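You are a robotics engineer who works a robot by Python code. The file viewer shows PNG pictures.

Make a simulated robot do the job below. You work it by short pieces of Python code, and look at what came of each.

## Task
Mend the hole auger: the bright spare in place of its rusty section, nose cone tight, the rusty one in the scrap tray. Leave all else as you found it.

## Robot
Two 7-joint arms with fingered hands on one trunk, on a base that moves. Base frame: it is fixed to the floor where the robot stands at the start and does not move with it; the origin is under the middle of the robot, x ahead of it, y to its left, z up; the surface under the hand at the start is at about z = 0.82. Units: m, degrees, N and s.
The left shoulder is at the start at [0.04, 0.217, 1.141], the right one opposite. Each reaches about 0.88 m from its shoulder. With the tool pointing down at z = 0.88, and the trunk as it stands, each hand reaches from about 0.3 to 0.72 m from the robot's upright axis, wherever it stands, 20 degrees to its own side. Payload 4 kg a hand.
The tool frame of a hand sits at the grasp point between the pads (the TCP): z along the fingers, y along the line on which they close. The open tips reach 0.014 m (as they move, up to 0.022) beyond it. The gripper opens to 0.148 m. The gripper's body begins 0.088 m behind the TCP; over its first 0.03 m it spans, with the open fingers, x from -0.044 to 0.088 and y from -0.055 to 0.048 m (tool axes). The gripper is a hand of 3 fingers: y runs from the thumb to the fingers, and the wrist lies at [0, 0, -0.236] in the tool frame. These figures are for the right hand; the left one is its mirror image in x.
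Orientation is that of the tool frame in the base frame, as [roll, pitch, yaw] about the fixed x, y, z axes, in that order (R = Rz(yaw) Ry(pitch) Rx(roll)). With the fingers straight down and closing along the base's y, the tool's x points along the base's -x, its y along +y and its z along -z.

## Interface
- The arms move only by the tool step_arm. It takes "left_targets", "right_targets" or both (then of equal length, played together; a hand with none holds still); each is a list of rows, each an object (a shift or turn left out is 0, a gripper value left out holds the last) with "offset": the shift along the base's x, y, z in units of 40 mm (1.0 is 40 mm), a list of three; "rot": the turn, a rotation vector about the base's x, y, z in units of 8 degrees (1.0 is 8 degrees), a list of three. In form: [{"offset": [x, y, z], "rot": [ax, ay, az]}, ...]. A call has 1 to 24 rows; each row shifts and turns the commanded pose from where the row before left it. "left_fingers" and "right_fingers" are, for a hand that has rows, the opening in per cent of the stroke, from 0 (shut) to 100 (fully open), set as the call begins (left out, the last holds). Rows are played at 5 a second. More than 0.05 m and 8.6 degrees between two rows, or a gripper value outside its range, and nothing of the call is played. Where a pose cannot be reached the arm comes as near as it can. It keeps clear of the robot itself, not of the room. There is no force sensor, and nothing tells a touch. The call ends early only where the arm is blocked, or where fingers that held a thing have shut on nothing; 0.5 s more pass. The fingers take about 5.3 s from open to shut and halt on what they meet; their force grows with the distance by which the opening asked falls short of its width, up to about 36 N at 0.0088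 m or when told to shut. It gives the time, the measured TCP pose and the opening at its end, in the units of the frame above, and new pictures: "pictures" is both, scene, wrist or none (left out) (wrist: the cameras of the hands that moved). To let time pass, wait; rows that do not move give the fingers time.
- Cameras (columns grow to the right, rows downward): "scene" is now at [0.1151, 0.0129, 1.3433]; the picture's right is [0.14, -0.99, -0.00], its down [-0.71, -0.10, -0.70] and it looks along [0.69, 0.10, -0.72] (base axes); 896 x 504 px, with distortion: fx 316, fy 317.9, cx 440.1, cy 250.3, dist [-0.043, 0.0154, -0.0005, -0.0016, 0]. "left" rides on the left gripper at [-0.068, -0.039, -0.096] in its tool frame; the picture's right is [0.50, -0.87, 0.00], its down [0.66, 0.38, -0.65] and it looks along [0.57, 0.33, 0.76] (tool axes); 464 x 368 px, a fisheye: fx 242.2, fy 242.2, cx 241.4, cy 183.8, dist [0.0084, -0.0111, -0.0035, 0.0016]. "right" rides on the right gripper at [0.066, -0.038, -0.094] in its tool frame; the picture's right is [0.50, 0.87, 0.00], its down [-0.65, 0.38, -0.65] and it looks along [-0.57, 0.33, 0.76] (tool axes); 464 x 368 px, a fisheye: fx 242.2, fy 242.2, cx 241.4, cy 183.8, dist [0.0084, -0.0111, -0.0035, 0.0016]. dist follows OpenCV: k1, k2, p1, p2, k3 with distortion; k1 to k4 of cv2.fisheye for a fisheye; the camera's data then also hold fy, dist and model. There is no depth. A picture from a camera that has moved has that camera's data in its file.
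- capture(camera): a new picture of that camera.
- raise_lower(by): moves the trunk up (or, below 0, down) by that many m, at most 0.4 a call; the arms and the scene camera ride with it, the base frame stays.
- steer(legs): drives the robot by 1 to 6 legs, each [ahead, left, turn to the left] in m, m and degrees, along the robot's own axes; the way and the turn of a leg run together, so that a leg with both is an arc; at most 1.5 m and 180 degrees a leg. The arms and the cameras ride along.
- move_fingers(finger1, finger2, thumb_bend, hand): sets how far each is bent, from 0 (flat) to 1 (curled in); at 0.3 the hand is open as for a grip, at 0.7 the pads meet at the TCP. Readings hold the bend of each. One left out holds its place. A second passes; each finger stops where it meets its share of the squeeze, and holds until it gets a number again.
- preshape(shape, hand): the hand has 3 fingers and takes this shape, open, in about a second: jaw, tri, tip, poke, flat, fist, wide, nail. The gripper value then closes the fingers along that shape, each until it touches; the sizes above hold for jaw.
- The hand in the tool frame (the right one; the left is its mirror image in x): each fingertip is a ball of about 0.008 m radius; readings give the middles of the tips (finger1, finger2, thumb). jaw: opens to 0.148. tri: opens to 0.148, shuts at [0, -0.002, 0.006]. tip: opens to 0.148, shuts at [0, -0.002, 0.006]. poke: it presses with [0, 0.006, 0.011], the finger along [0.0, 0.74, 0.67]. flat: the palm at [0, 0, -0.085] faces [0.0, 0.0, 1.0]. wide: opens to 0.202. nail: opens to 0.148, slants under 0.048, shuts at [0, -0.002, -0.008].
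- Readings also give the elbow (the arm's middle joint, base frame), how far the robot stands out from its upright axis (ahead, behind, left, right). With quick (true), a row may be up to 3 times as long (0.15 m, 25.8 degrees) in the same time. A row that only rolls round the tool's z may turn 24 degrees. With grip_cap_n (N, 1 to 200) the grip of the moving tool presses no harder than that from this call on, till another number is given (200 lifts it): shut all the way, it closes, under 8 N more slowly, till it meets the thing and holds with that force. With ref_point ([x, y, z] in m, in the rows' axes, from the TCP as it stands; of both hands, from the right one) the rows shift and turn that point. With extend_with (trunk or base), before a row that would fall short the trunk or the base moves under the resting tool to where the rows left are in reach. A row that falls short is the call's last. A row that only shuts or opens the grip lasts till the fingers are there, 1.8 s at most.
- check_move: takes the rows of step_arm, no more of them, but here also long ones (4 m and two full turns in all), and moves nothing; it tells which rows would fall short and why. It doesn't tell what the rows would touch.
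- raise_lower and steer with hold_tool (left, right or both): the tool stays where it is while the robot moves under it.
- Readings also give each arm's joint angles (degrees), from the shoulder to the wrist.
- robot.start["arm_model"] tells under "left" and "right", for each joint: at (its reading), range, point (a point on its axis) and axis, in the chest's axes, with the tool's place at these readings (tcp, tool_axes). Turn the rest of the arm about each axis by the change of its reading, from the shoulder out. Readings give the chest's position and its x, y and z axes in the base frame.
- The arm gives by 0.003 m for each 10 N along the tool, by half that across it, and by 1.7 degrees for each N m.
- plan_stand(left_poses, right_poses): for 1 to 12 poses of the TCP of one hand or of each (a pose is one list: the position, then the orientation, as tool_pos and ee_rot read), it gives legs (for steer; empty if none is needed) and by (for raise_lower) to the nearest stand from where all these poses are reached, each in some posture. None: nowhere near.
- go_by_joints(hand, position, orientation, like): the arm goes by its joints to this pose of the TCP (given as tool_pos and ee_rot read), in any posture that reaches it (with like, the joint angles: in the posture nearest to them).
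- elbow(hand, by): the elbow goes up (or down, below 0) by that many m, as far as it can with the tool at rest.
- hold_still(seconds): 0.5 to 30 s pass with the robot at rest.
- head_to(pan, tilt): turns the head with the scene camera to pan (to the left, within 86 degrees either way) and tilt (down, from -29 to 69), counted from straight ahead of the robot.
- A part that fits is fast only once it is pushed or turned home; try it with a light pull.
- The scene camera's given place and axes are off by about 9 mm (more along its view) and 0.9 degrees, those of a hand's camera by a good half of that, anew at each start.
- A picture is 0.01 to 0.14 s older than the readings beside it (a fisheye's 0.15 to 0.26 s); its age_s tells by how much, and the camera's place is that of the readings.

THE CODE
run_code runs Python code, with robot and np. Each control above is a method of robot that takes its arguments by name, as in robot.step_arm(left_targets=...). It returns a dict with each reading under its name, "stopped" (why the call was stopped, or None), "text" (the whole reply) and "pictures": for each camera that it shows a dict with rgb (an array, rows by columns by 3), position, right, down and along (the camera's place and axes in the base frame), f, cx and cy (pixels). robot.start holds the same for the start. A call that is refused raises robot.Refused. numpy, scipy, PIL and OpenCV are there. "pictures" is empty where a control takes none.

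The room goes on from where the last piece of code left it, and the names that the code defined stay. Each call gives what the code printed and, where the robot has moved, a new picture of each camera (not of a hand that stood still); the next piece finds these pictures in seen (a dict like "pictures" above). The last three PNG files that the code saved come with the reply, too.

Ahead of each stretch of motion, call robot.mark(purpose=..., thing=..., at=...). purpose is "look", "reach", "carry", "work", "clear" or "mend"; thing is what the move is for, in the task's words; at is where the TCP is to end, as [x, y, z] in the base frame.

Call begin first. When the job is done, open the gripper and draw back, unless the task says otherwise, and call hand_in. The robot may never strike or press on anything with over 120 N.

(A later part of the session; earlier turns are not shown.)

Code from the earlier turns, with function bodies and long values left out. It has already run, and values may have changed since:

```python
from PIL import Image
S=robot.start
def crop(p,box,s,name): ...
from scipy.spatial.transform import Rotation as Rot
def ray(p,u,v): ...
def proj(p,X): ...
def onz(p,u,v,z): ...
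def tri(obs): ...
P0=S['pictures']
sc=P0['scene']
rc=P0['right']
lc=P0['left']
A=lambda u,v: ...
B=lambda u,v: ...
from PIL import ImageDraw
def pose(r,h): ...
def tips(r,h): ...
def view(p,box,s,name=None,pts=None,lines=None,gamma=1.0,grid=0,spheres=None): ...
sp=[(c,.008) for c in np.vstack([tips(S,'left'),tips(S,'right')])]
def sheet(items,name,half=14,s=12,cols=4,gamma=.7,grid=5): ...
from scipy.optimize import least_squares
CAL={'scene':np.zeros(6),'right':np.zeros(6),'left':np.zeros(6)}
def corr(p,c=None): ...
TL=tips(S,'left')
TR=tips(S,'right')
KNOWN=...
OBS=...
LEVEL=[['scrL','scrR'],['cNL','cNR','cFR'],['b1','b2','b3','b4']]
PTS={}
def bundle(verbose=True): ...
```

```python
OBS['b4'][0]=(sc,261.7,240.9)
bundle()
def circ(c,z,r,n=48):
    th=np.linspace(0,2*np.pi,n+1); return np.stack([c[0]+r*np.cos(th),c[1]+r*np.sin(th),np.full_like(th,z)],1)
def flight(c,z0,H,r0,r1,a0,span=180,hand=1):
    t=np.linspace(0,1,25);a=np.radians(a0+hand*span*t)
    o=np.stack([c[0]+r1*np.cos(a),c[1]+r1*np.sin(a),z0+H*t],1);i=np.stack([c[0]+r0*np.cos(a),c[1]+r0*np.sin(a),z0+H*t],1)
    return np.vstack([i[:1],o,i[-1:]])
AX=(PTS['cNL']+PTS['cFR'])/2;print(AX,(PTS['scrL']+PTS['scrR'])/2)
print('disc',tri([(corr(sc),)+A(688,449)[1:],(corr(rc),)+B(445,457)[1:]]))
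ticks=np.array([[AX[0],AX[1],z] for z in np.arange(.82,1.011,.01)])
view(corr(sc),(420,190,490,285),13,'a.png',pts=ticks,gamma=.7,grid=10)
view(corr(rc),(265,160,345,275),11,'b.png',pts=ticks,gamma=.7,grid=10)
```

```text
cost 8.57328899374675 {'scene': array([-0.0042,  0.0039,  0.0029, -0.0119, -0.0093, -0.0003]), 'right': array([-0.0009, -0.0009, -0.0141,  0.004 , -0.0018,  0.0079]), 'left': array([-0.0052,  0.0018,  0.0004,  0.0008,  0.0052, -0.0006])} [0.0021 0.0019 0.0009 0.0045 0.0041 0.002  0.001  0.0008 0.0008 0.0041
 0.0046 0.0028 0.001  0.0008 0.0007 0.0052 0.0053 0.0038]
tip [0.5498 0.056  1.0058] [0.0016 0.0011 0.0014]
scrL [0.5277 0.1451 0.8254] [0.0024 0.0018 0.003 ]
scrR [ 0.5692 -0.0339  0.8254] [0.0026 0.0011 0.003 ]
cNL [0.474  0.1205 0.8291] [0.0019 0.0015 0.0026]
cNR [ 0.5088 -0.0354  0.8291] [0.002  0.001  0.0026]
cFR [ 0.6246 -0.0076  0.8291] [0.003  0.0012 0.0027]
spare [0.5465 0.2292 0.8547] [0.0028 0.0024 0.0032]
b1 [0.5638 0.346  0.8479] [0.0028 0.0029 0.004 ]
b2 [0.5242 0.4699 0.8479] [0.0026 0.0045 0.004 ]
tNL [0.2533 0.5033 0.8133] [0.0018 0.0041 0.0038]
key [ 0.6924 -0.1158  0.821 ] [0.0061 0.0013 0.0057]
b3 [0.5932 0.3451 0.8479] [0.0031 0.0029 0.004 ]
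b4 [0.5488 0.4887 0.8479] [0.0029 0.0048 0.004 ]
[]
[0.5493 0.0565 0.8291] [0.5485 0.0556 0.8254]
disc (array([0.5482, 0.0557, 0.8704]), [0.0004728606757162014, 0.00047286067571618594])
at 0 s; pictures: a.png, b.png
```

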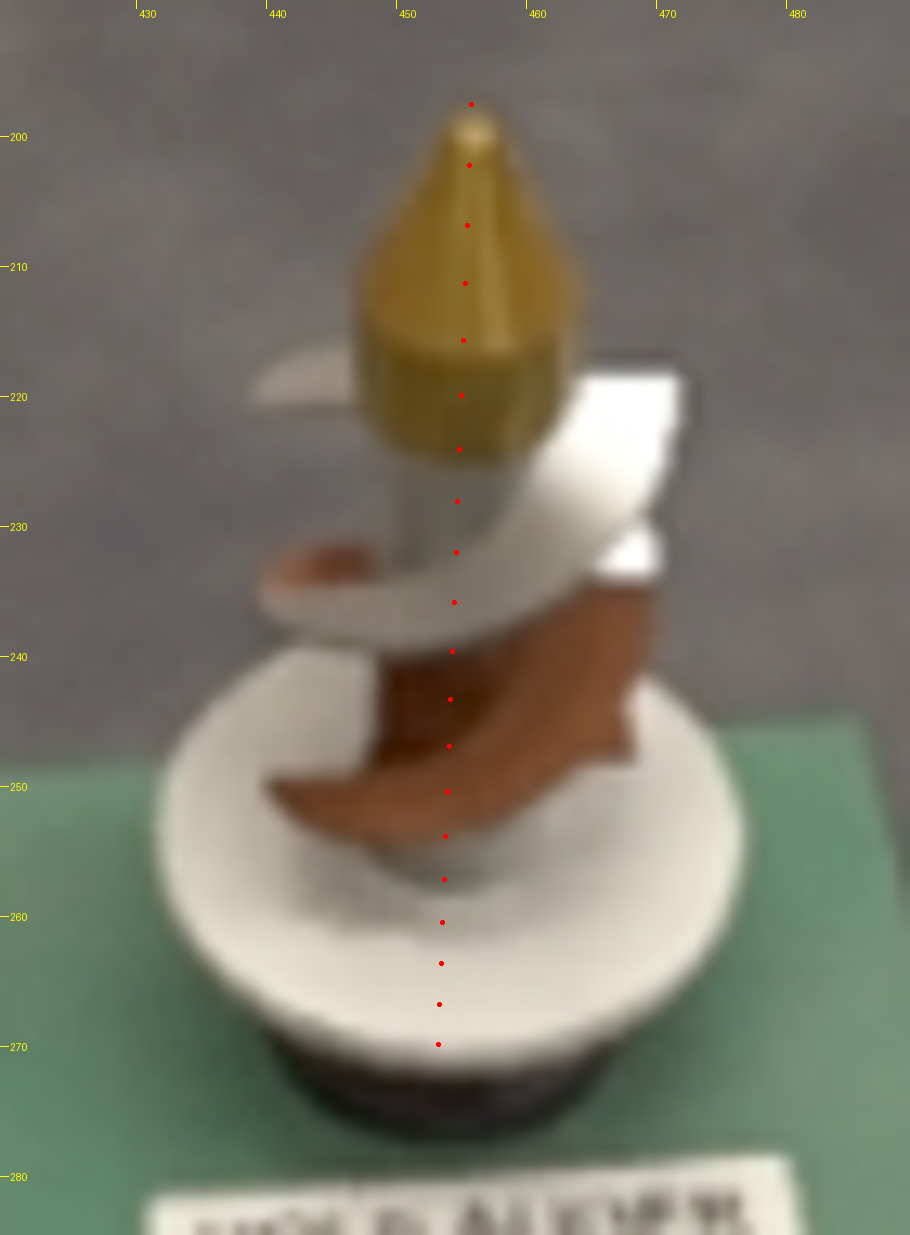

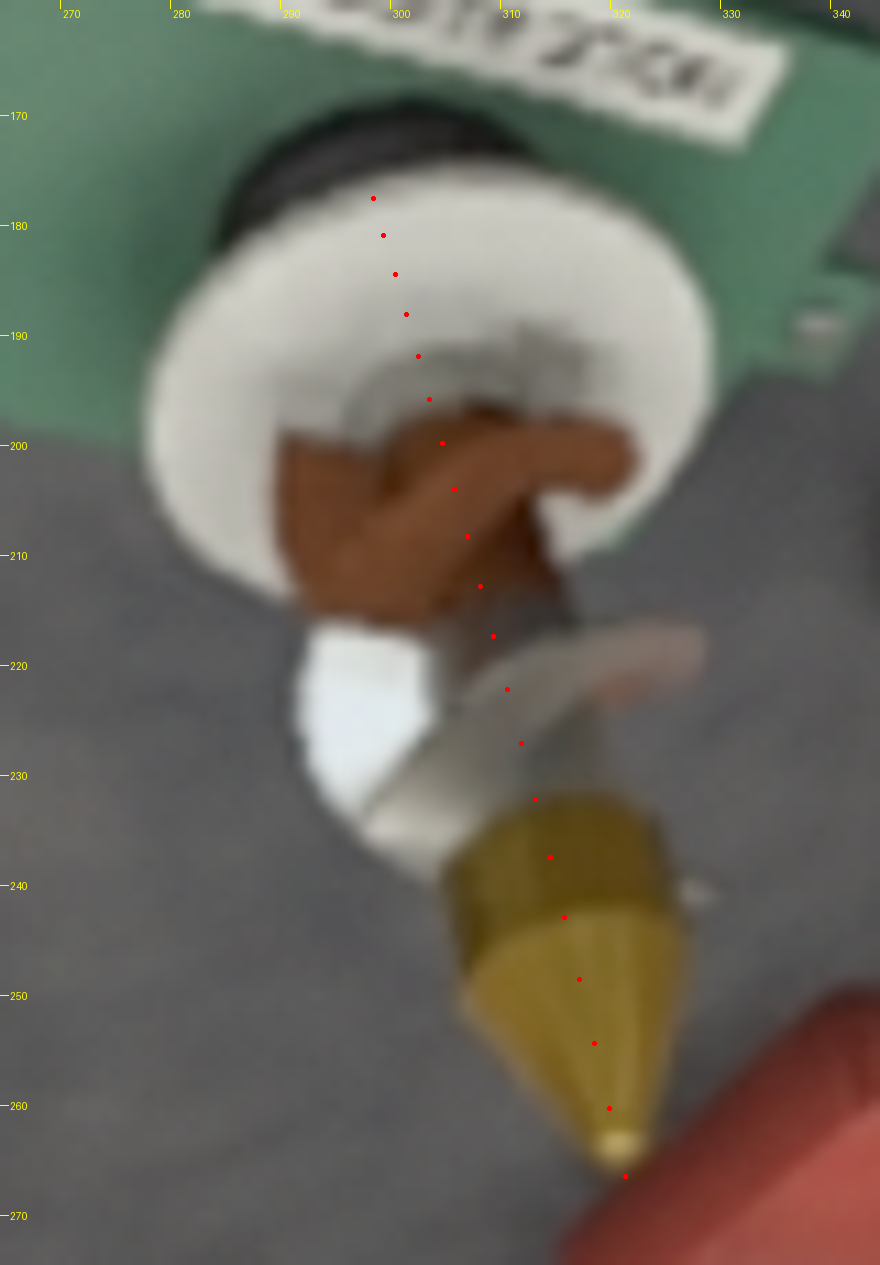

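```python
R0=np.diag([-1.,1,-1])
def Rz(a): return Rot.from_euler('z',a,degrees=True).as_matrix()
CMD={h:list(pose(S,h)) for h in('left','right')}
YAW={'left':0.,'right':0.}
LAST=S
def yaw_of(R): M=R@R0.T; return np.degrees(np.arctan2(M[1,0],M[0,0]))
def path(h,wps,step=.03,dang=8.,ease=True,nmin=1,n=None):
    """wps: list of (pos, yaw[, tilt rotvec]); returns poses along a corner-rounded path"""
    p0,Rc=CMD[h]; t0=Rot.from_matrix(Rc@(Rz(YAW[h])@R0).T).as_rotvec()
    K=[np.r_[p0,YAW[h],t0]]+[np.r_[w[0],w[1],(w[2] if len(w)>2 else np.zeros(3))] for w in wps]
    K=np.array(K,float)
    for _ in range(3):
        if len(K)>2:
            N=[K[0]]
            for i in range(1,len(K)-1):
                la=np.linalg.norm(K[i-1,:3]-K[i,:3]);lb=np.linalg.norm(K[i+1,:3]-K[i,:3])
                N+=[K[i]+(K[i-1]-K[i])*min(.25,.015/max(la,1e-9)),K[i]+(K[i+1]-K[i])*min(.25,.015/max(lb,1e-9))]
            K=np.array(N+[K[-1]])
    D=np.diff(K,axis=0)
    c=np.maximum(np.linalg.norm(D[:,:3],axis=1)/step,np.hypot(D[:,3],np.degrees(np.linalg.norm(D[:,4:],axis=1)))/dang)+1e-9
    s=np.r_[0,np.cumsum(c)]
    if n is None: n=max(nmin,int(np.ceil(s[-1]-1e-6))+(1 if ease and s[-1]>2 else 0))
    w=np.ones(n)
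    if ease and n>3 and n-1>=s[-1]-1e-6: w[0]=w[-1]=.5
    u=np.cumsum(w)/w.sum()*s[-1]
    Q=np.stack([np.interp(u,s,K[:,j]) for j in range(7)],1)
    return [(q[:3],Rot.from_rotvec(q[4:]).as_matrix()@Rz(q[3])@R0,q[3]) for q in Q]
def rows_of(h,poses):
    p,R=CMD[h];rows=[]
    for q,Rq,_ in poses:
        rows.append({'offset':[float(v) for v in (q-p)/.04],'rot':[float(v) for v in Rot.from_matrix(Rq@R.T).as_rotvec(degrees=True)/8]});p,R=q,Rq
    return rows
def rep(r,hs=('left','right')):
    global LAST; LAST=r
    print('t',r['t'],'stopped',r['stopped'])
    for h in hs:
        p,R=pose(r,h)
        print(h,p,'err mm',((p-CMD[h][0])*1000).round(1),'yaw',round(yaw_of(R),1),'rerr',Rot.from_matrix(R@CMD[h][1].T).as_rotvec(degrees=True).round(2),'w',r[h+'_width'],'bend',r[h+'_bend'],'\n   tips',r[h+'_fingertips'],'j',r[h+'_joint angles'])
def play(left=None,right=None,quiet=False,**kw):
    a={};P={k:v for k,v in(('left',left),('right',right)) if v}
    n=max(len(v) for v in P.values())
    for h in P:
        P[h]=P[h]+[P[h][-1]]*(n-len(P[h])); a[h+'_targets']=rows_of(h,P[h])
    r=robot.step_arm(**a,**kw)
    for h in P: CMD[h]=[P[h][-1][0].copy(),P[h][-1][1].copy()];YAW[h]=P[h][-1][2]
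    if r['stopped']: print(r['text'])
    if not quiet or r['stopped']: rep(r,list(P))
    else: globals()['LAST']=r
    return r
def stay(h,n=1): return [(CMD[h][0],CMD[h][1],YAW[h])]*n
def cap(c):
    p=robot.capture(camera=c)['pictures'][c];p['cam']=c;return p
def fk(h,q,r=None):
    r=r or LAST;m=S['arm_model'][h];R=np.eye(3);t=np.zeros(3);el=None
    for i in range(7):
        ax=np.array(m['axis'][i]);pt=np.array(m['point'][i])
        if i==3: el=R@pt+t
        Ri=Rot.from_rotvec(ax/np.linalg.norm(ax)*np.radians(q[i]-m['at'][i])).as_matrix()
        t=t+R@(pt-Ri@pt);R=R@Ri
    C=np.array(r['chest axes']).T;c=np.array(r['chest position'])
    return c+C@(R@np.array(m['tcp'])+t),C@R@np.array(m['tool_axes']).T,c+C@el
def ik(h,p,R,q0=None):
    q0=np.array(LAST[h+'_joint angles'] if q0 is None else q0)
    def f(q):
        a,b,_=fk(h,q);return np.r_[(a-p)*1000,Rot.from_matrix(b@R.T).as_rotvec(degrees=True)*3,(q-q0)*.02]
    s=least_squares(f,q0);return s.x.round(0),np.abs(s.fun[:6]).max().round(2)
AX=np.array([.5492,.056])
print(ik('right',np.r_[AX,.978],R0),ik('left',np.r_[AX,.92],R0),ik('left',np.array([.546,.229,.855]),R0))
for y0 in(-20,-35,-50):
    rows=rows_of('right',path('right',[(np.r_[AX,1.04],y0),(np.r_[AX,.978],y0)]))
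    print(y0,len(rows),robot.check_move(right_targets=rows+[{'rot':[0,0,60/8]}]*5)['text'])
for z in(.82,.85): print([onz(corr(sc),u,v,z) for u,v in[(360,175),(354,208),(356,217),(302,218),(330,196)]])
```

```text
(array([  96.,   -1.,  -86.,   63., -127.,  119.,  114.]), np.float64(0.01)) (array([  92.,   17.,  -91.,   80., -123.,  110.,  -62.]), np.float64(0.01)) (array([  86.,   39.,  -93.,   88., -125.,  102.,  -72.]), np.float64(0.0))
-20 11 every row is in reach
right fingertips at the last pose, as now bent (base frame): [[0.576, 0.132, 0.972], [0.601, -0.007, 0.972], [0.467, 0.041, 0.972]]
-35 11 every row is in reach
right fingertips at the last pose, as now bent (base frame): [[0.595, 0.123, 0.972], [0.583, -0.019, 0.972], [0.466, 0.062, 0.972]]
-50 11 every row is in reach
right fingertips at the last pose, as now bent (base frame): [[0.611, 0.108, 0.972], [0.562, -0.025, 0.972], [0.471, 0.083, 0.972]]
[array([0.8711, 0.3712, 0.82  ]), array([0.7209, 0.3374, 0.82  ]), array([0.687 , 0.3204, 0.82  ]), array([0.6647, 0.4562, 0.82  ]), array([0.7618, 0.4203, 0.82  ])]
[array([0.8273, 0.3507, 0.85  ]), array([0.6858, 0.3189, 0.85  ]), array([0.6539, 0.3028, 0.85  ]), array([0.6328, 0.4308, 0.85  ]), array([0.7244, 0.397 , 0.85  ])]
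at 0 s; pictures: scene
```

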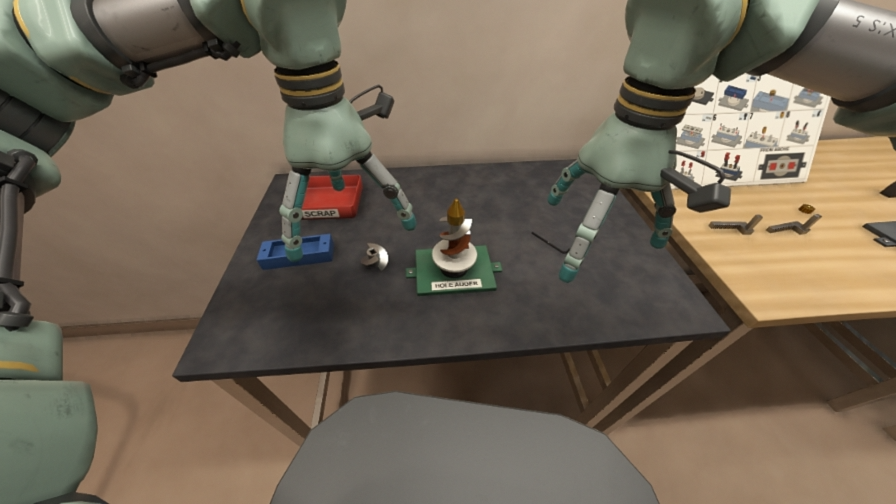

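```python
robot.mark(purpose='reach',thing='nose cone',at=[float(AX[0]),float(AX[1]),.979])
pr=path('right',[(np.r_[AX,1.045],-45)],step=.028)
pl=path('left',[(np.array([.49,.265,1.065]),-15)],n=len(pr))
r=play(left=pl,right=pr,right_fingers=36,left_fingers=60)
s1=cap('scene');r1=cap('right');l1=cap('left');st1=r
for p,nm in((r1,'a.png'),(l1,'b.png')):
    view(corr(p),(0,0,464,368),3,nm,pts=np.array(list(PTS.values())),spheres=[(c,.008) for c in tips(r,p['cam'])],gamma=.7,grid=20)
view(corr(s1),(260,100,560,300),4.5,'c.png',spheres=[(c,.008) for h in('left','right') for c in tips(r,h)],gamma=.7,grid=20)
```

```text
t 2.5 stopped None
left [0.4904 0.2662 1.0644] err mm [ 0.4  1.2 -0.6] yaw -15.0 rerr [ 0.04 -0.22  0.  ] w 0.0881 bend [0.46, 0.46, 0.46] 
   tips [[-0.045, 0.0268, 0.0055], [0.0456, 0.026, 0.006], [-0.0006, -0.0519, 0.0062]] j [113.6, 46.3, -95.1, 97.5, -115.6, 123.5, -96.0]
right [0.5498 0.0561 1.0447] err mm [ 0.6  0.1 -0.3] yaw -45.0 rerr [-0.07  0.07 -0.  ] w 0.0521 bend [0.56, 0.56, 0.56] 
   tips [[0.029, 0.017, 0.0064], [-0.029, 0.0166, 0.0054], [0.0, -0.0342, 0.0059]] j [101.4, -2.1, -80.9, 59.7, -131.3, 129.4, 151.7]
at 2 s; pictures: scene, right, left, a.png, b.png, c.png
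```

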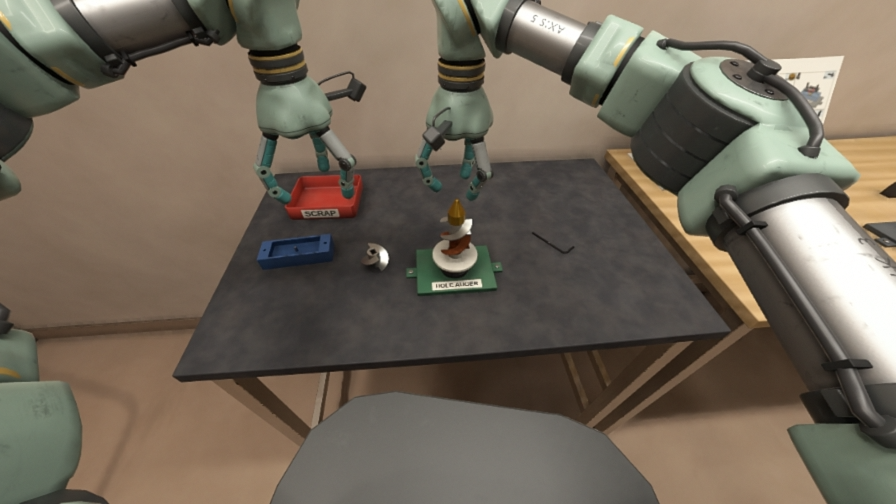

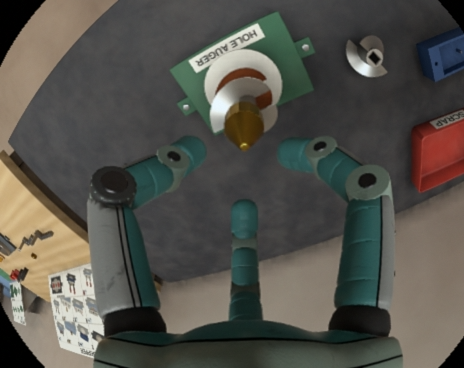

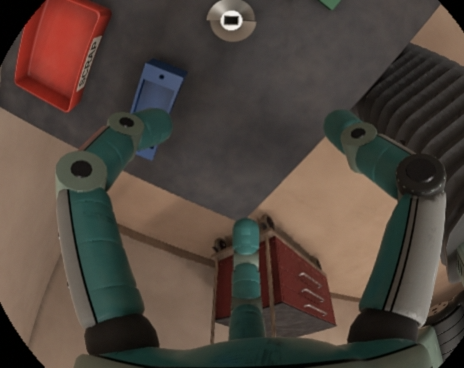

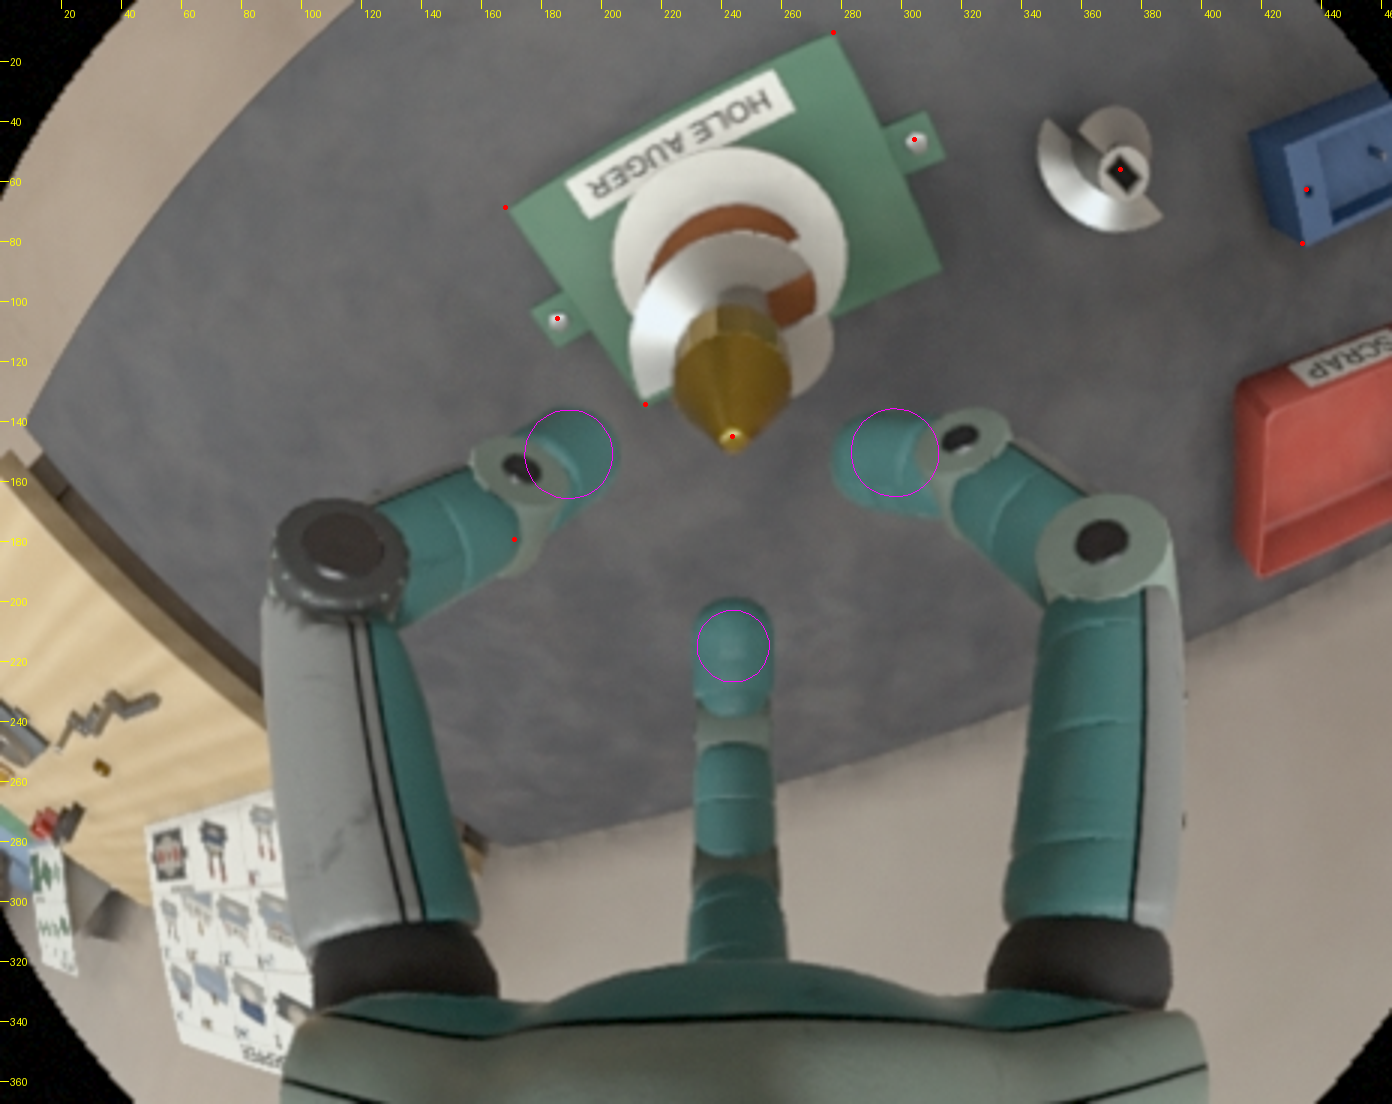

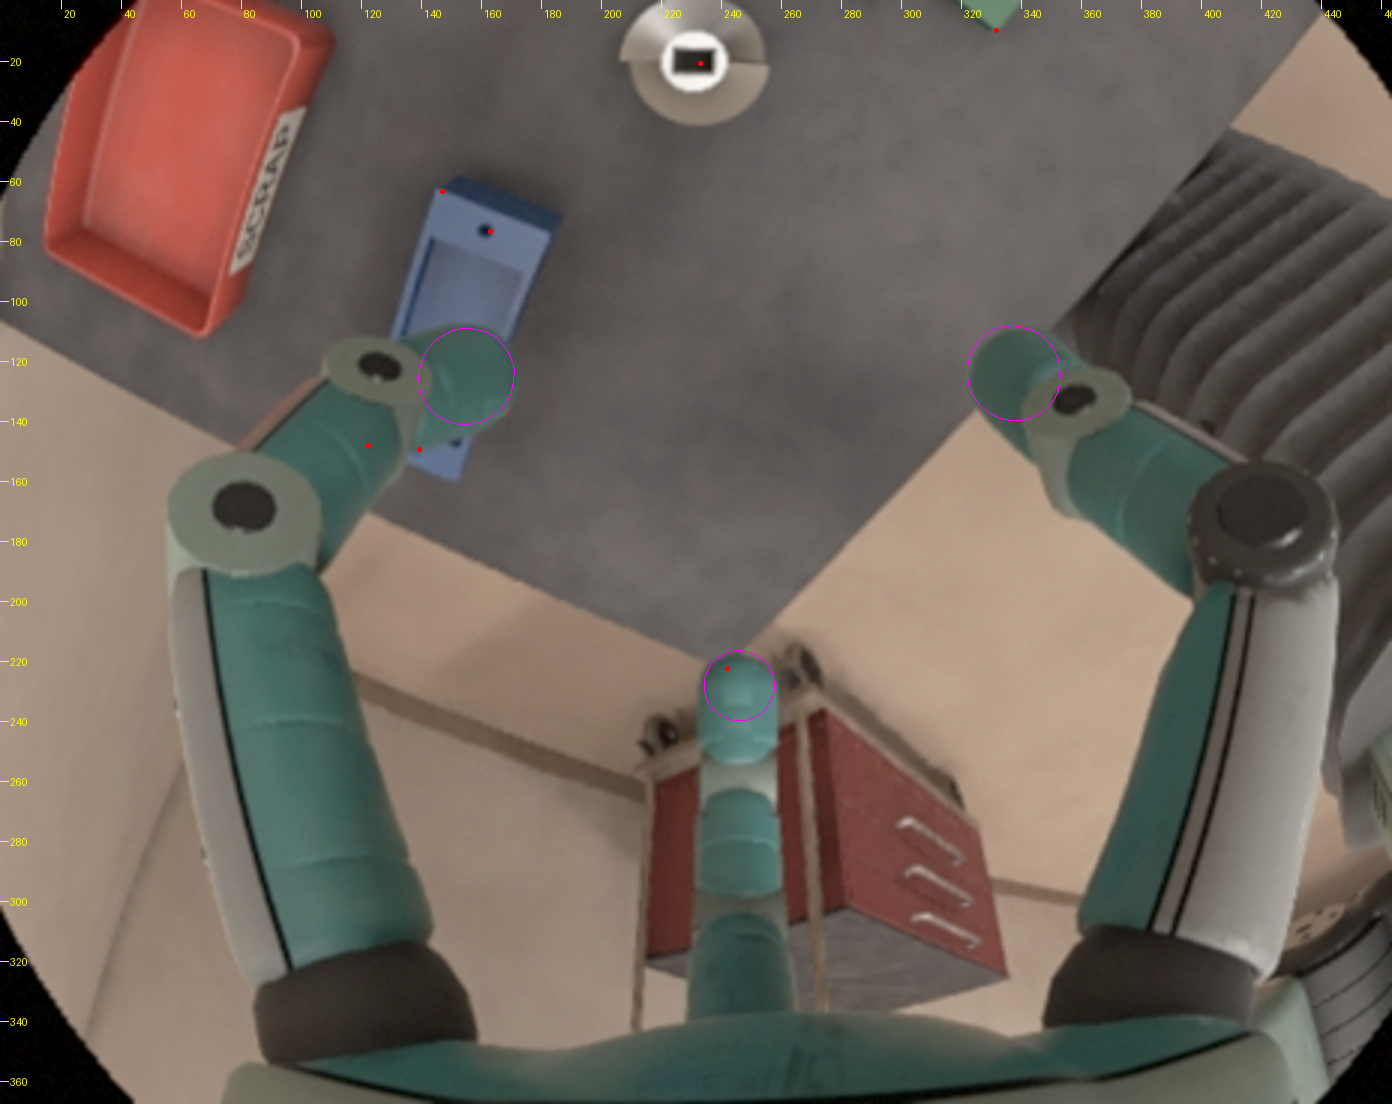

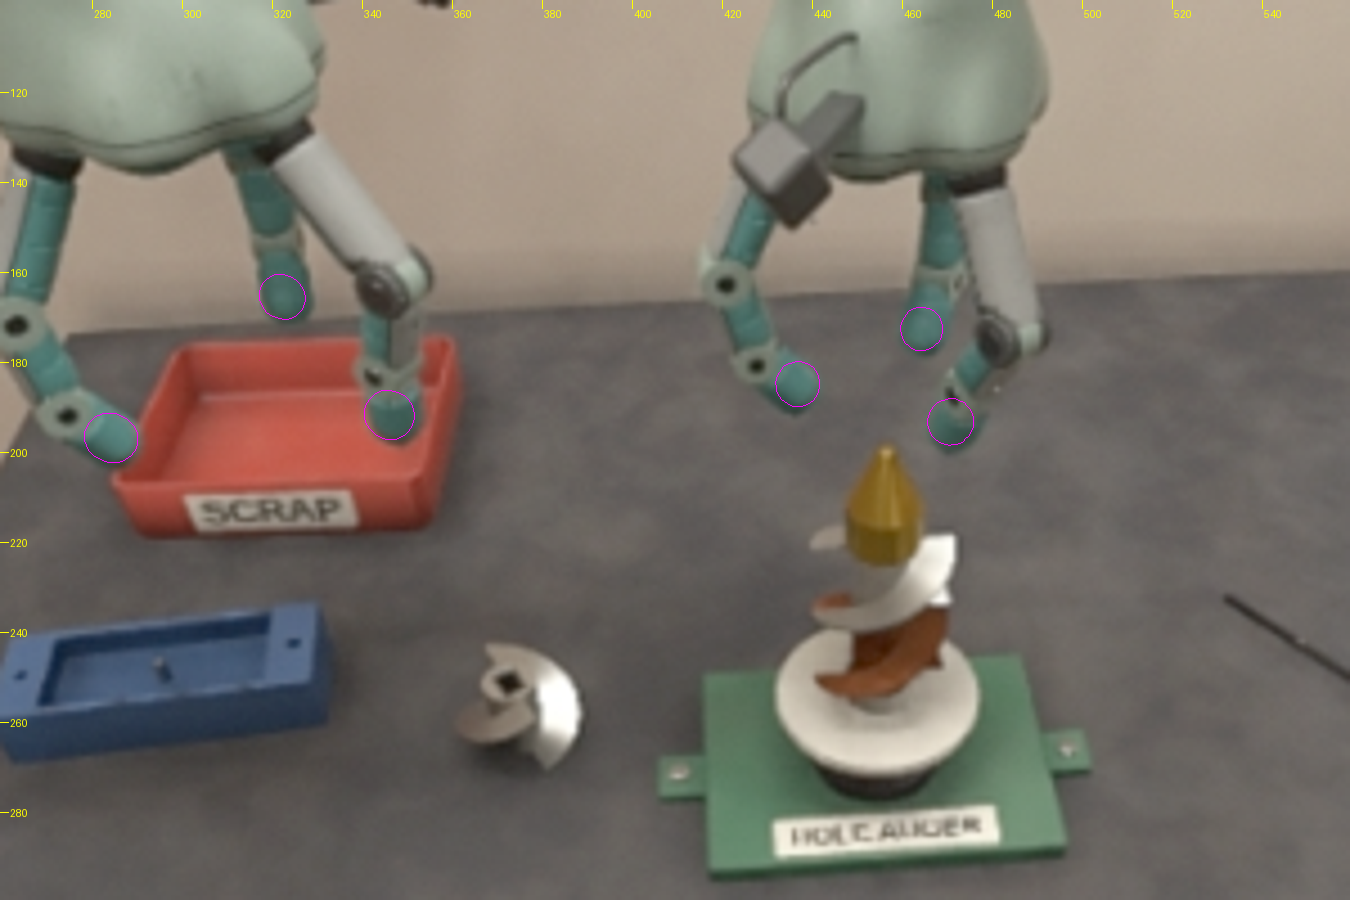

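```python
new=[('cNL',r1,277.8,11),('cNR',r1,169,69.5),('cFR',r1,215.2,134.7),('cFL',r1,313.3,89.6),('scrL',r1,304.8,47),('scrR',r1,185.5,106.4),('tip',r1,243.7,146.2),('spare',r1,373.8,57.3),('b1',r1,435.3,63.2),('b3',r1,433.8,81.2),
('cNL',l1,331.3,9.6),('spare',l1,230.8,19.8),('b1',l1,161.2,76.2),('b3',l1,145.2,62.6),('b5',l1,183.4,76.8),('b6',l1,151.8,159.8)]
sheet([n[1:] for n in new],'a.png',half=10,s=16)
view(corr(r1),(195,40,295,160),10,'b.png',gamma=.7,grid=10)
im=Image.new('RGB',(1440,780));im.paste(view(l1,(200,0,260,50),12,gamma=.9,grid=10),(0,0));im.paste(view(r1,(338,25,398,85),12,gamma=.9,grid=10),(720,0));im.save('c.png')
print(s1['position'],sc['position'],s1['along'],sc['along'],r1['position'],r1['age_s'])
```

```text
[0.1157 0.0144 1.3433] [0.1151 0.0129 1.3433] [ 0.6913  0.0968 -0.716 ] [ 0.6916  0.0976 -0.7156] [0.4756 0.0759 1.1373] 0.178
at 2 s; pictures: a.png, b.png, c.png
```

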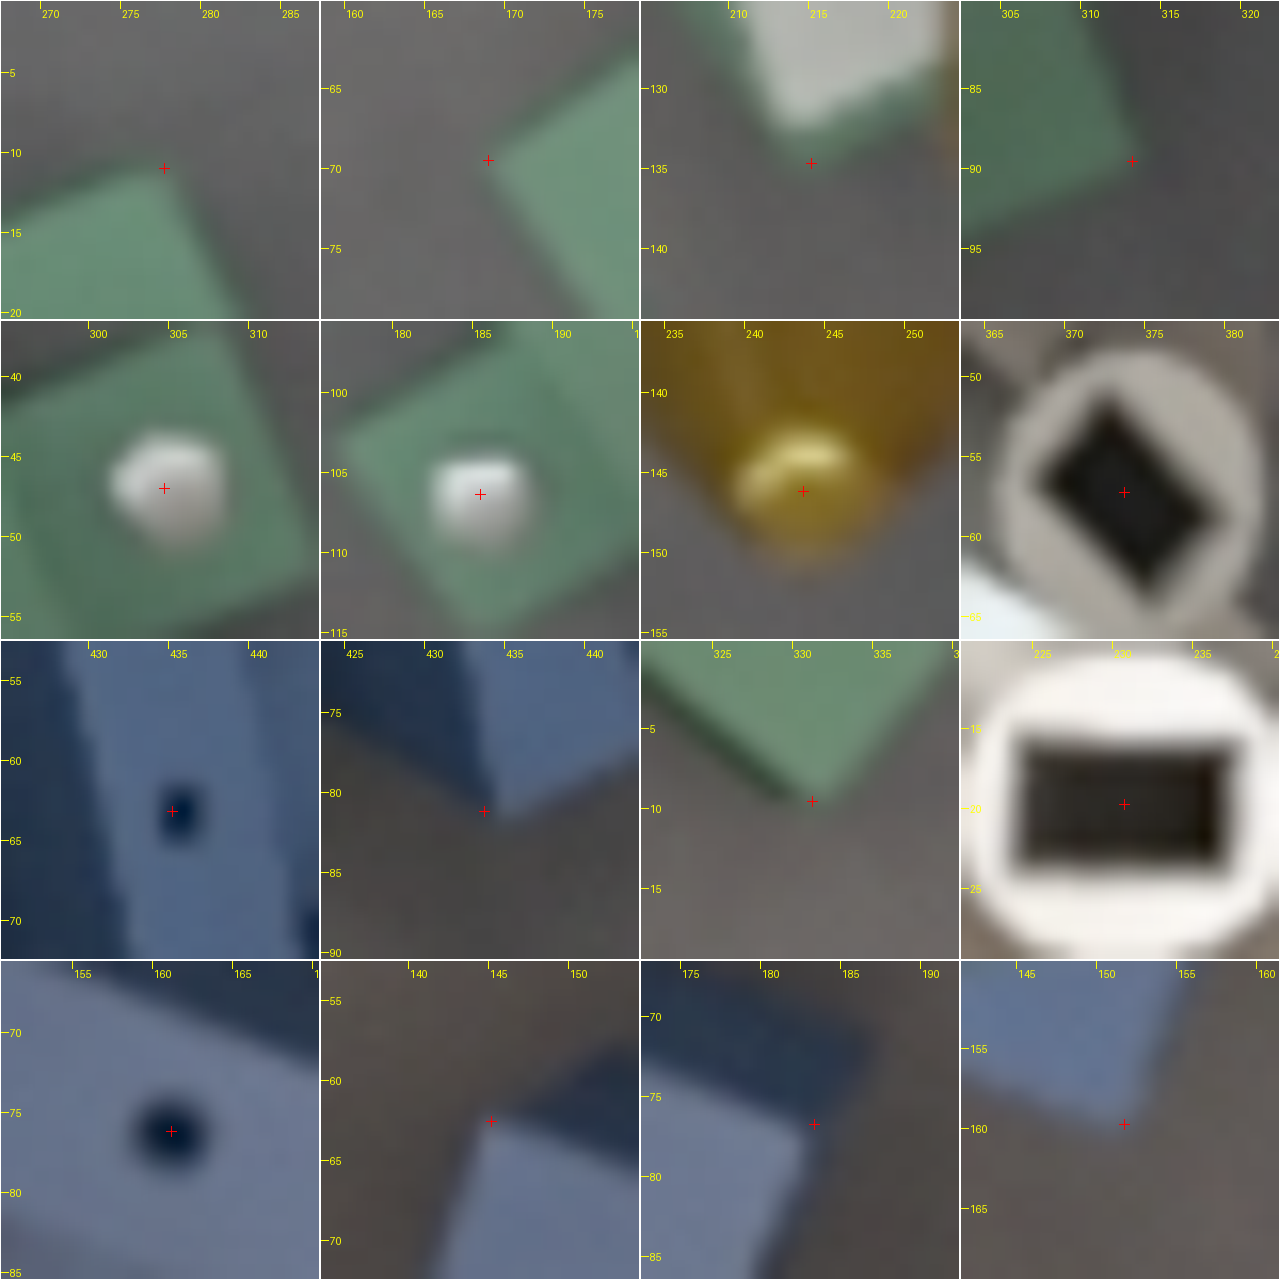

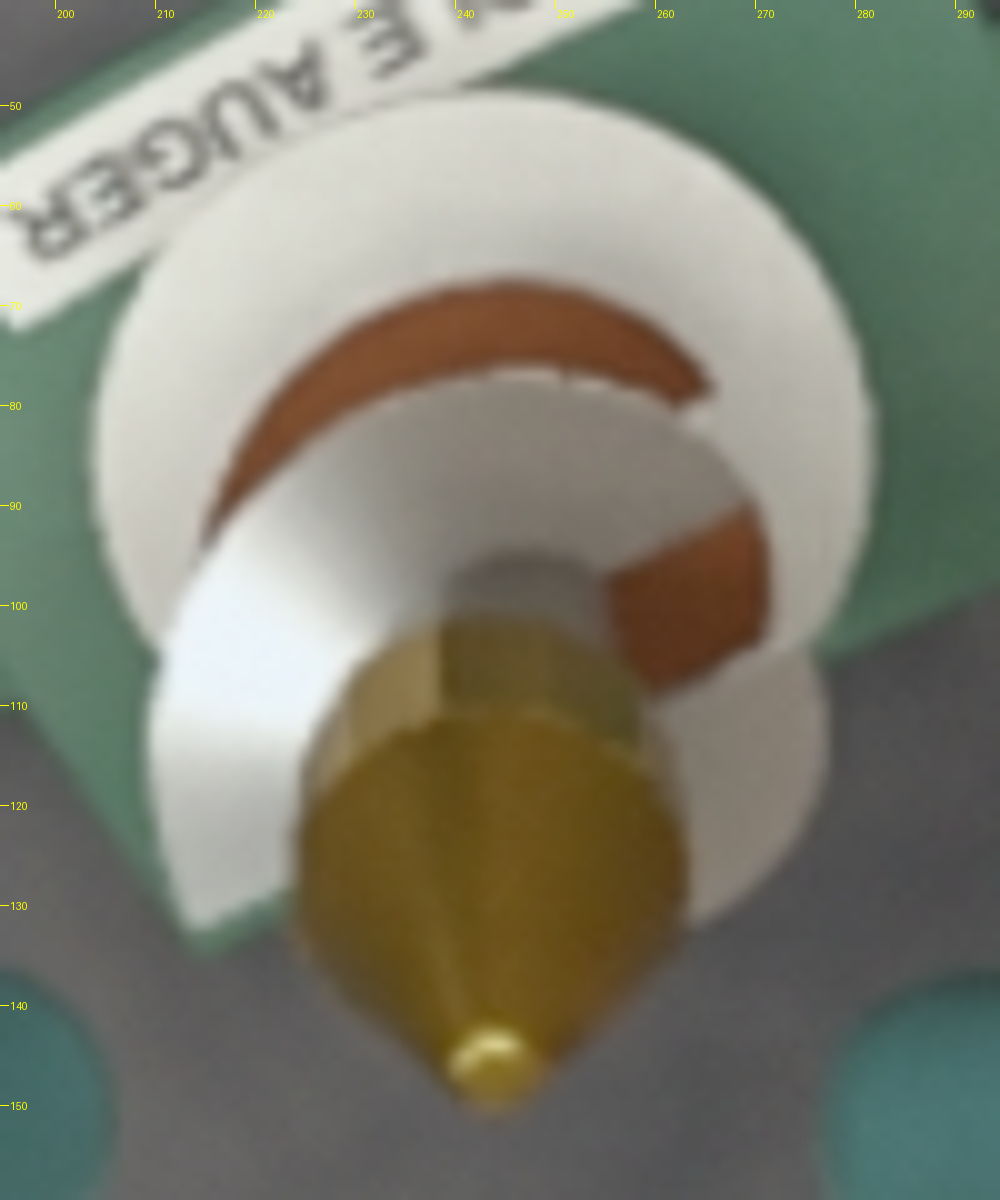

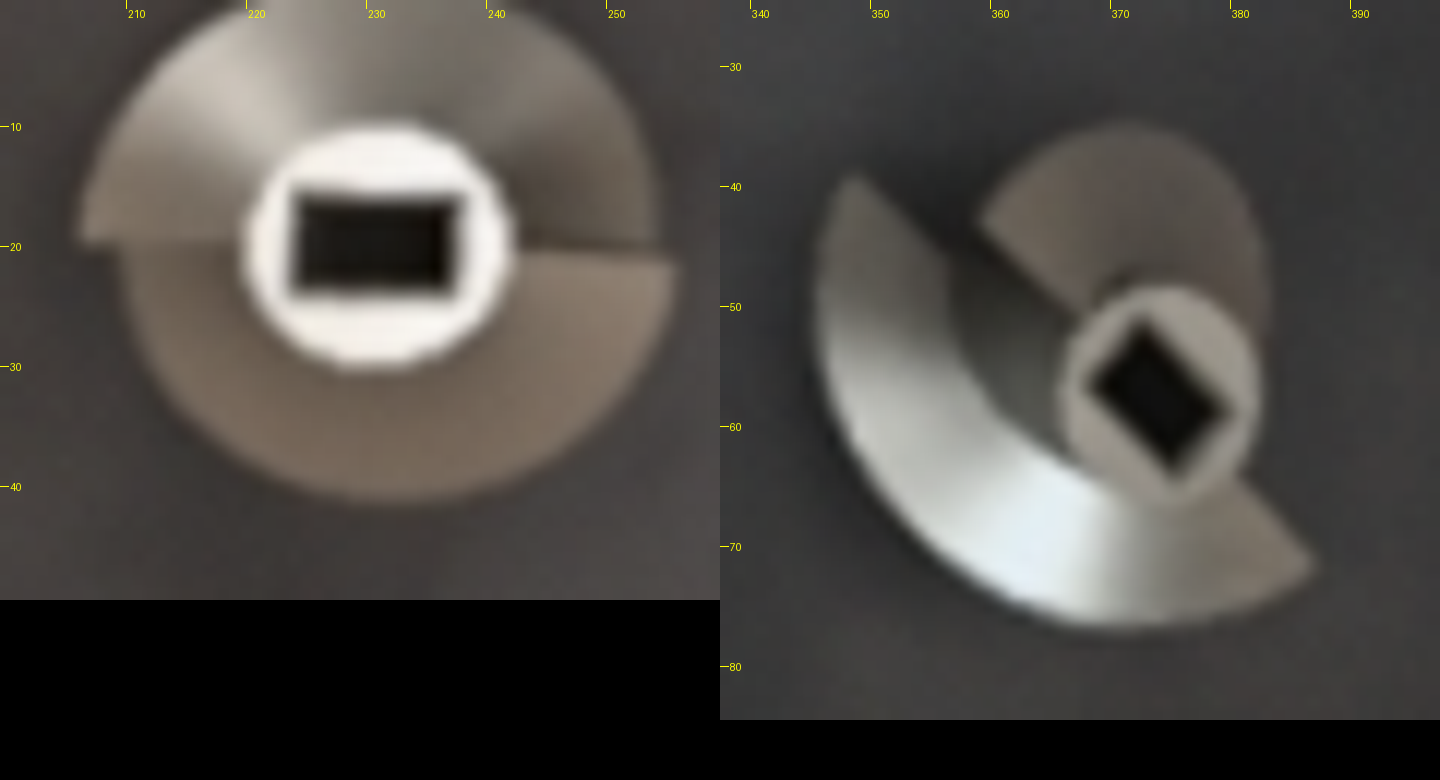

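```python
new=[('cNL',r1,277.9,11),('cNR',r1,168.6,69.3),('cFR',r1,214.9,135.7),('cFL',r1,313.9,89.7),('cFL',sc,415.2,248.8),('scrL',r1,305.2,47),('scrR',r1,185.7,106.6),('tip',r1,243.9,146.6),('spare',r1,373.9,57.7),('b1',r1,435.7,63.3),('b3',r1,434.5,82),
('cNL',l1,331.5,10),('spare',l1,230.8,19.9),('b1',l1,161.2,76.3),('b3',l1,144.7,62.2),
('sf1',l1,206,19.8),('sf1',r1,387.6,71.6),('sf2',l1,256,21.2),('sf2',r1,358.8,42.8),('sf1',sc,366.2,242.5),('sb',r1,348.5,38.5),('sb',sc,381.2,270.5),('sb',l1,254.2,20.3),
('f1',r1,213.8,133.2),('f1',sc,471.8,218.2),('f2',r1,269.2,89.3),('f2',sc,439.4,234.6),('f3',r1,266.2,78.3),('f3',sc,439.5,249.5)]
for n,p,u,v in new: OBS.setdefault(n,[]).append((p,u,v))
LEVEL[1].append('cFL');LEVEL.append(['sf1','sf2'])
def corr(p,c=None,e=None):
    c=(CAL[p['cam']] if c is None else c)+(p.get('e',0) if e is None else e)
    M=np.stack([p['right'],p['down'],p['along']],1); U,_,Vt=np.linalg.svd(M); M=U@Vt
    q=dict(p); q['position']=np.array(p['position'])+M@c[:3]
    q['right'],q['down'],q['along']=(M@Rot.from_rotvec(c[3:]).as_matrix()).T
    return q
def bundle(verbose=True):
    names=[n for n in OBS if len(OBS[n])>1]
    ims=list({id(o[0]):o[0] for n in names for o in OBS[n]}.values());ix={id(p):i for i,p in enumerate(ims)}
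    n0=19+6*len(ims)
    x0=np.concatenate([CAL['scene'],CAL['right'],CAL['left'],[.001],np.zeros(6*len(ims))]+[tri([(corr(p),u,v) for p,u,v in OBS[n]])[0] for n in names])
    def f(x,det=False):
        C={'scene':x[:6],'right':x[6:12],'left':x[12:18]};E=x[19:n0].reshape(-1,6);X=dict(zip(names,x[n0:].reshape(-1,3)));r=[];D=[]
        cp={id(p):corr(p,C[p['cam']],E[i]) for i,p in enumerate(ims)}
        for p,Y,u,v,s in KNOWN:
            e=proj(cp[id(p)],Y-[0,0,x[18]])[0]-[u,v]; r+=list(e/s);D.append(('K',p['cam'],e.round(1)))
        for n in names:
            for p,u,v in OBS[n]:
                e=proj(cp[id(p)],X[n])[0]-[u,v]; r+=list(e/.4);D.append((n,p['cam'],ix[id(p)],e.round(1)))
        for L in LEVEL:
            for n in L[1:]: r.append((X[n][2]-X[L[0]][2])/.0003)
        r+=list(((X['cNL']+X['cNR']+X['cFL']+X['cFR'])/4-X['tip'])[:2]/.0004)
        r+=list(C['scene']/np.array([.008,.008,.012,.012,.012,.012]));r.append((x[18]-.001)/.0015)
        for k in('left','right'): r+=list(C[k]/np.array([.005,.005,.008,.008,.008,.008]))
        r+=list((E/np.array([.0005]*3+[.0015]*3)).ravel())
        return D if det else np.array(r)
    s=least_squares(f,x0,x_scale=.01,loss='soft_l1',f_scale=2,max_nfev=25);x=s.x
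    sd=np.sqrt(np.diag(np.linalg.inv(s.jac.T@s.jac)))
    CAL.update(scene=x[:6],right=x[6:12],left=x[12:18]);PTS.update(zip(names,x[n0:].reshape(-1,3)))
    for i,p in enumerate(ims): p['e']=x[19+6*i:25+6*i]
    if verbose:
        print('cost',s.cost,CAL,x[18],sd[:19])
        for i,n in enumerate(names): print(n,PTS[n],sd[n0+3*i:n0+3+3*i])
        print([d for d in f(x,True) if np.abs(d[-1]).max()>.9])
bundle()
d=PTS['sf1']-PTS['sf2'];print('spare az',np.degrees(np.arctan2(d[1],d[0])),np.linalg.norm(d))
AX=PTS['tip'][:2].copy()
for n in('f1','f2','f3'):
    d=PTS[n][:2]-AX;print(n,np.degrees(np.arctan2(d[1],d[0])),np.linalg.norm(d))
d=PTS['cNL']-PTS['cNR'];print('plate az',np.degrees(np.arctan2(d[1],d[0])),np.linalg.norm(d),np.linalg.norm(PTS['cFL']-PTS['cNL']))
z=PTS['spare'][2];q=corr(l1)
print([np.linalg.norm(onz(q,*a,z)-onz(q,*b,z)) for a,b in[((223.7,19.8),(237.8,20)),((230.8,15.6),(230.8,24.2)),((219.7,19.8),(242.2,20)),((230.8,9.8),(230.8,30.1))]])
```

```text
cost 18.585893909626055 {'scene': array([-0.0038,  0.0056,  0.0035, -0.0094, -0.0099, -0.0007]), 'right': array([-0.0004, -0.0021, -0.0135,  0.0021, -0.0047,  0.0083]), 'left': array([-0.0046,  0.0018,  0.0014,  0.0046,  0.0038, -0.0034])} 0.0010323786719355088 [0.0016 0.0018 0.0014 0.0033 0.0033 0.0023 0.0007 0.0011 0.0013 0.0025
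 0.0022 0.0021 0.0009 0.0012 0.0013 0.0035 0.0037 0.0028 0.0014]
tip [0.5504 0.0562 1.0049] [0.0007 0.0005 0.0016]
scrL [0.5292 0.1457 0.8239] [0.0009 0.0009 0.002 ]
scrR [ 0.5703 -0.0341  0.8239] [0.001  0.0007 0.002 ]
cNL [0.4748 0.1209 0.828 ] [0.0008 0.0007 0.0018]
cNR [ 0.5095 -0.0352  0.8279] [0.0008 0.0006 0.0019]
cFR [ 0.6262 -0.008   0.828 ] [0.001  0.0007 0.0019]
spare [0.549  0.2303 0.8524] [0.0009 0.0009 0.002 ]
b1 [0.5656 0.3477 0.8453] [0.0012 0.0015 0.0023]
b2 [0.5258 0.4721 0.8454] [0.0014 0.0023 0.0023]
tNL [0.2538 0.5048 0.8103] [0.0014 0.0024 0.0026]
key [ 0.6951 -0.1161  0.8186] [0.0037 0.0009 0.004 ]
b3 [0.5961 0.3469 0.8453] [0.0013 0.0015 0.0023]
b4 [0.5506 0.4911 0.8453] [0.0015 0.0024 0.0023]
cFL [0.5908 0.147  0.828 ] [0.001  0.0009 0.0019]
sf1 [0.5706 0.2502 0.8535] [0.001  0.001  0.0021]
sf2 [0.5271 0.2099 0.8534] [0.0008 0.0009 0.0021]
sb [0.5273 0.2104 0.8178] [0.0009 0.001  0.0022]
f1 [0.5572 0.0273 0.9599] [0.0012 0.0007 0.0023]
f2 [0.5424 0.0837 0.9259] [0.0011 0.0006 0.0024]
f3 [0.5435 0.0844 0.8842] [0.0011 0.0007 0.0025]
[('K', 'right', array([ 1. , -0.9]))]
spare az 42.881318410116904 0.059289822617590346
f1 -76.86569069585163 0.029624171346013334
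f2 106.30519782234063 0.028715144406091544
f3 103.85759730487113 0.029056896483845792
plate az 102.53648661612624 0.1599075716839639 0.11894086946416661
[np.float64(0.016699520653747395), np.float64(0.011025047161047323), np.float64(0.02665194188190374), np.float64(0.02603895782043019)]
at 2 s; pictures: none, as the robot has not moved
```

```python
AX=np.array([.5503,.0561]);AZ=102.6
def model():
    L=[circ(AX,.9585,.015),circ(AX,.977,.015),circ(AX,1.005,.003),circ(AX,.869,.045)]
    for z0 in(.886,.9222):
        for a in(AZ,AZ+180): L.append(flight(AX,z0,.036,.013,.03,a))
    return L
view(corr(sc),(420,190,490,285),12,'a.png',lines=model(),gamma=.7,grid=10)
view(corr(rc),(265,160,345,275),10,'b.png',lines=model(),gamma=.7,grid=10)
view(corr(r1),(195,40,295,160),9,'c.png',lines=model(),gamma=.7,grid=10)
```

```text
at 2 s; pictures: a.png, b.png, c.png
```

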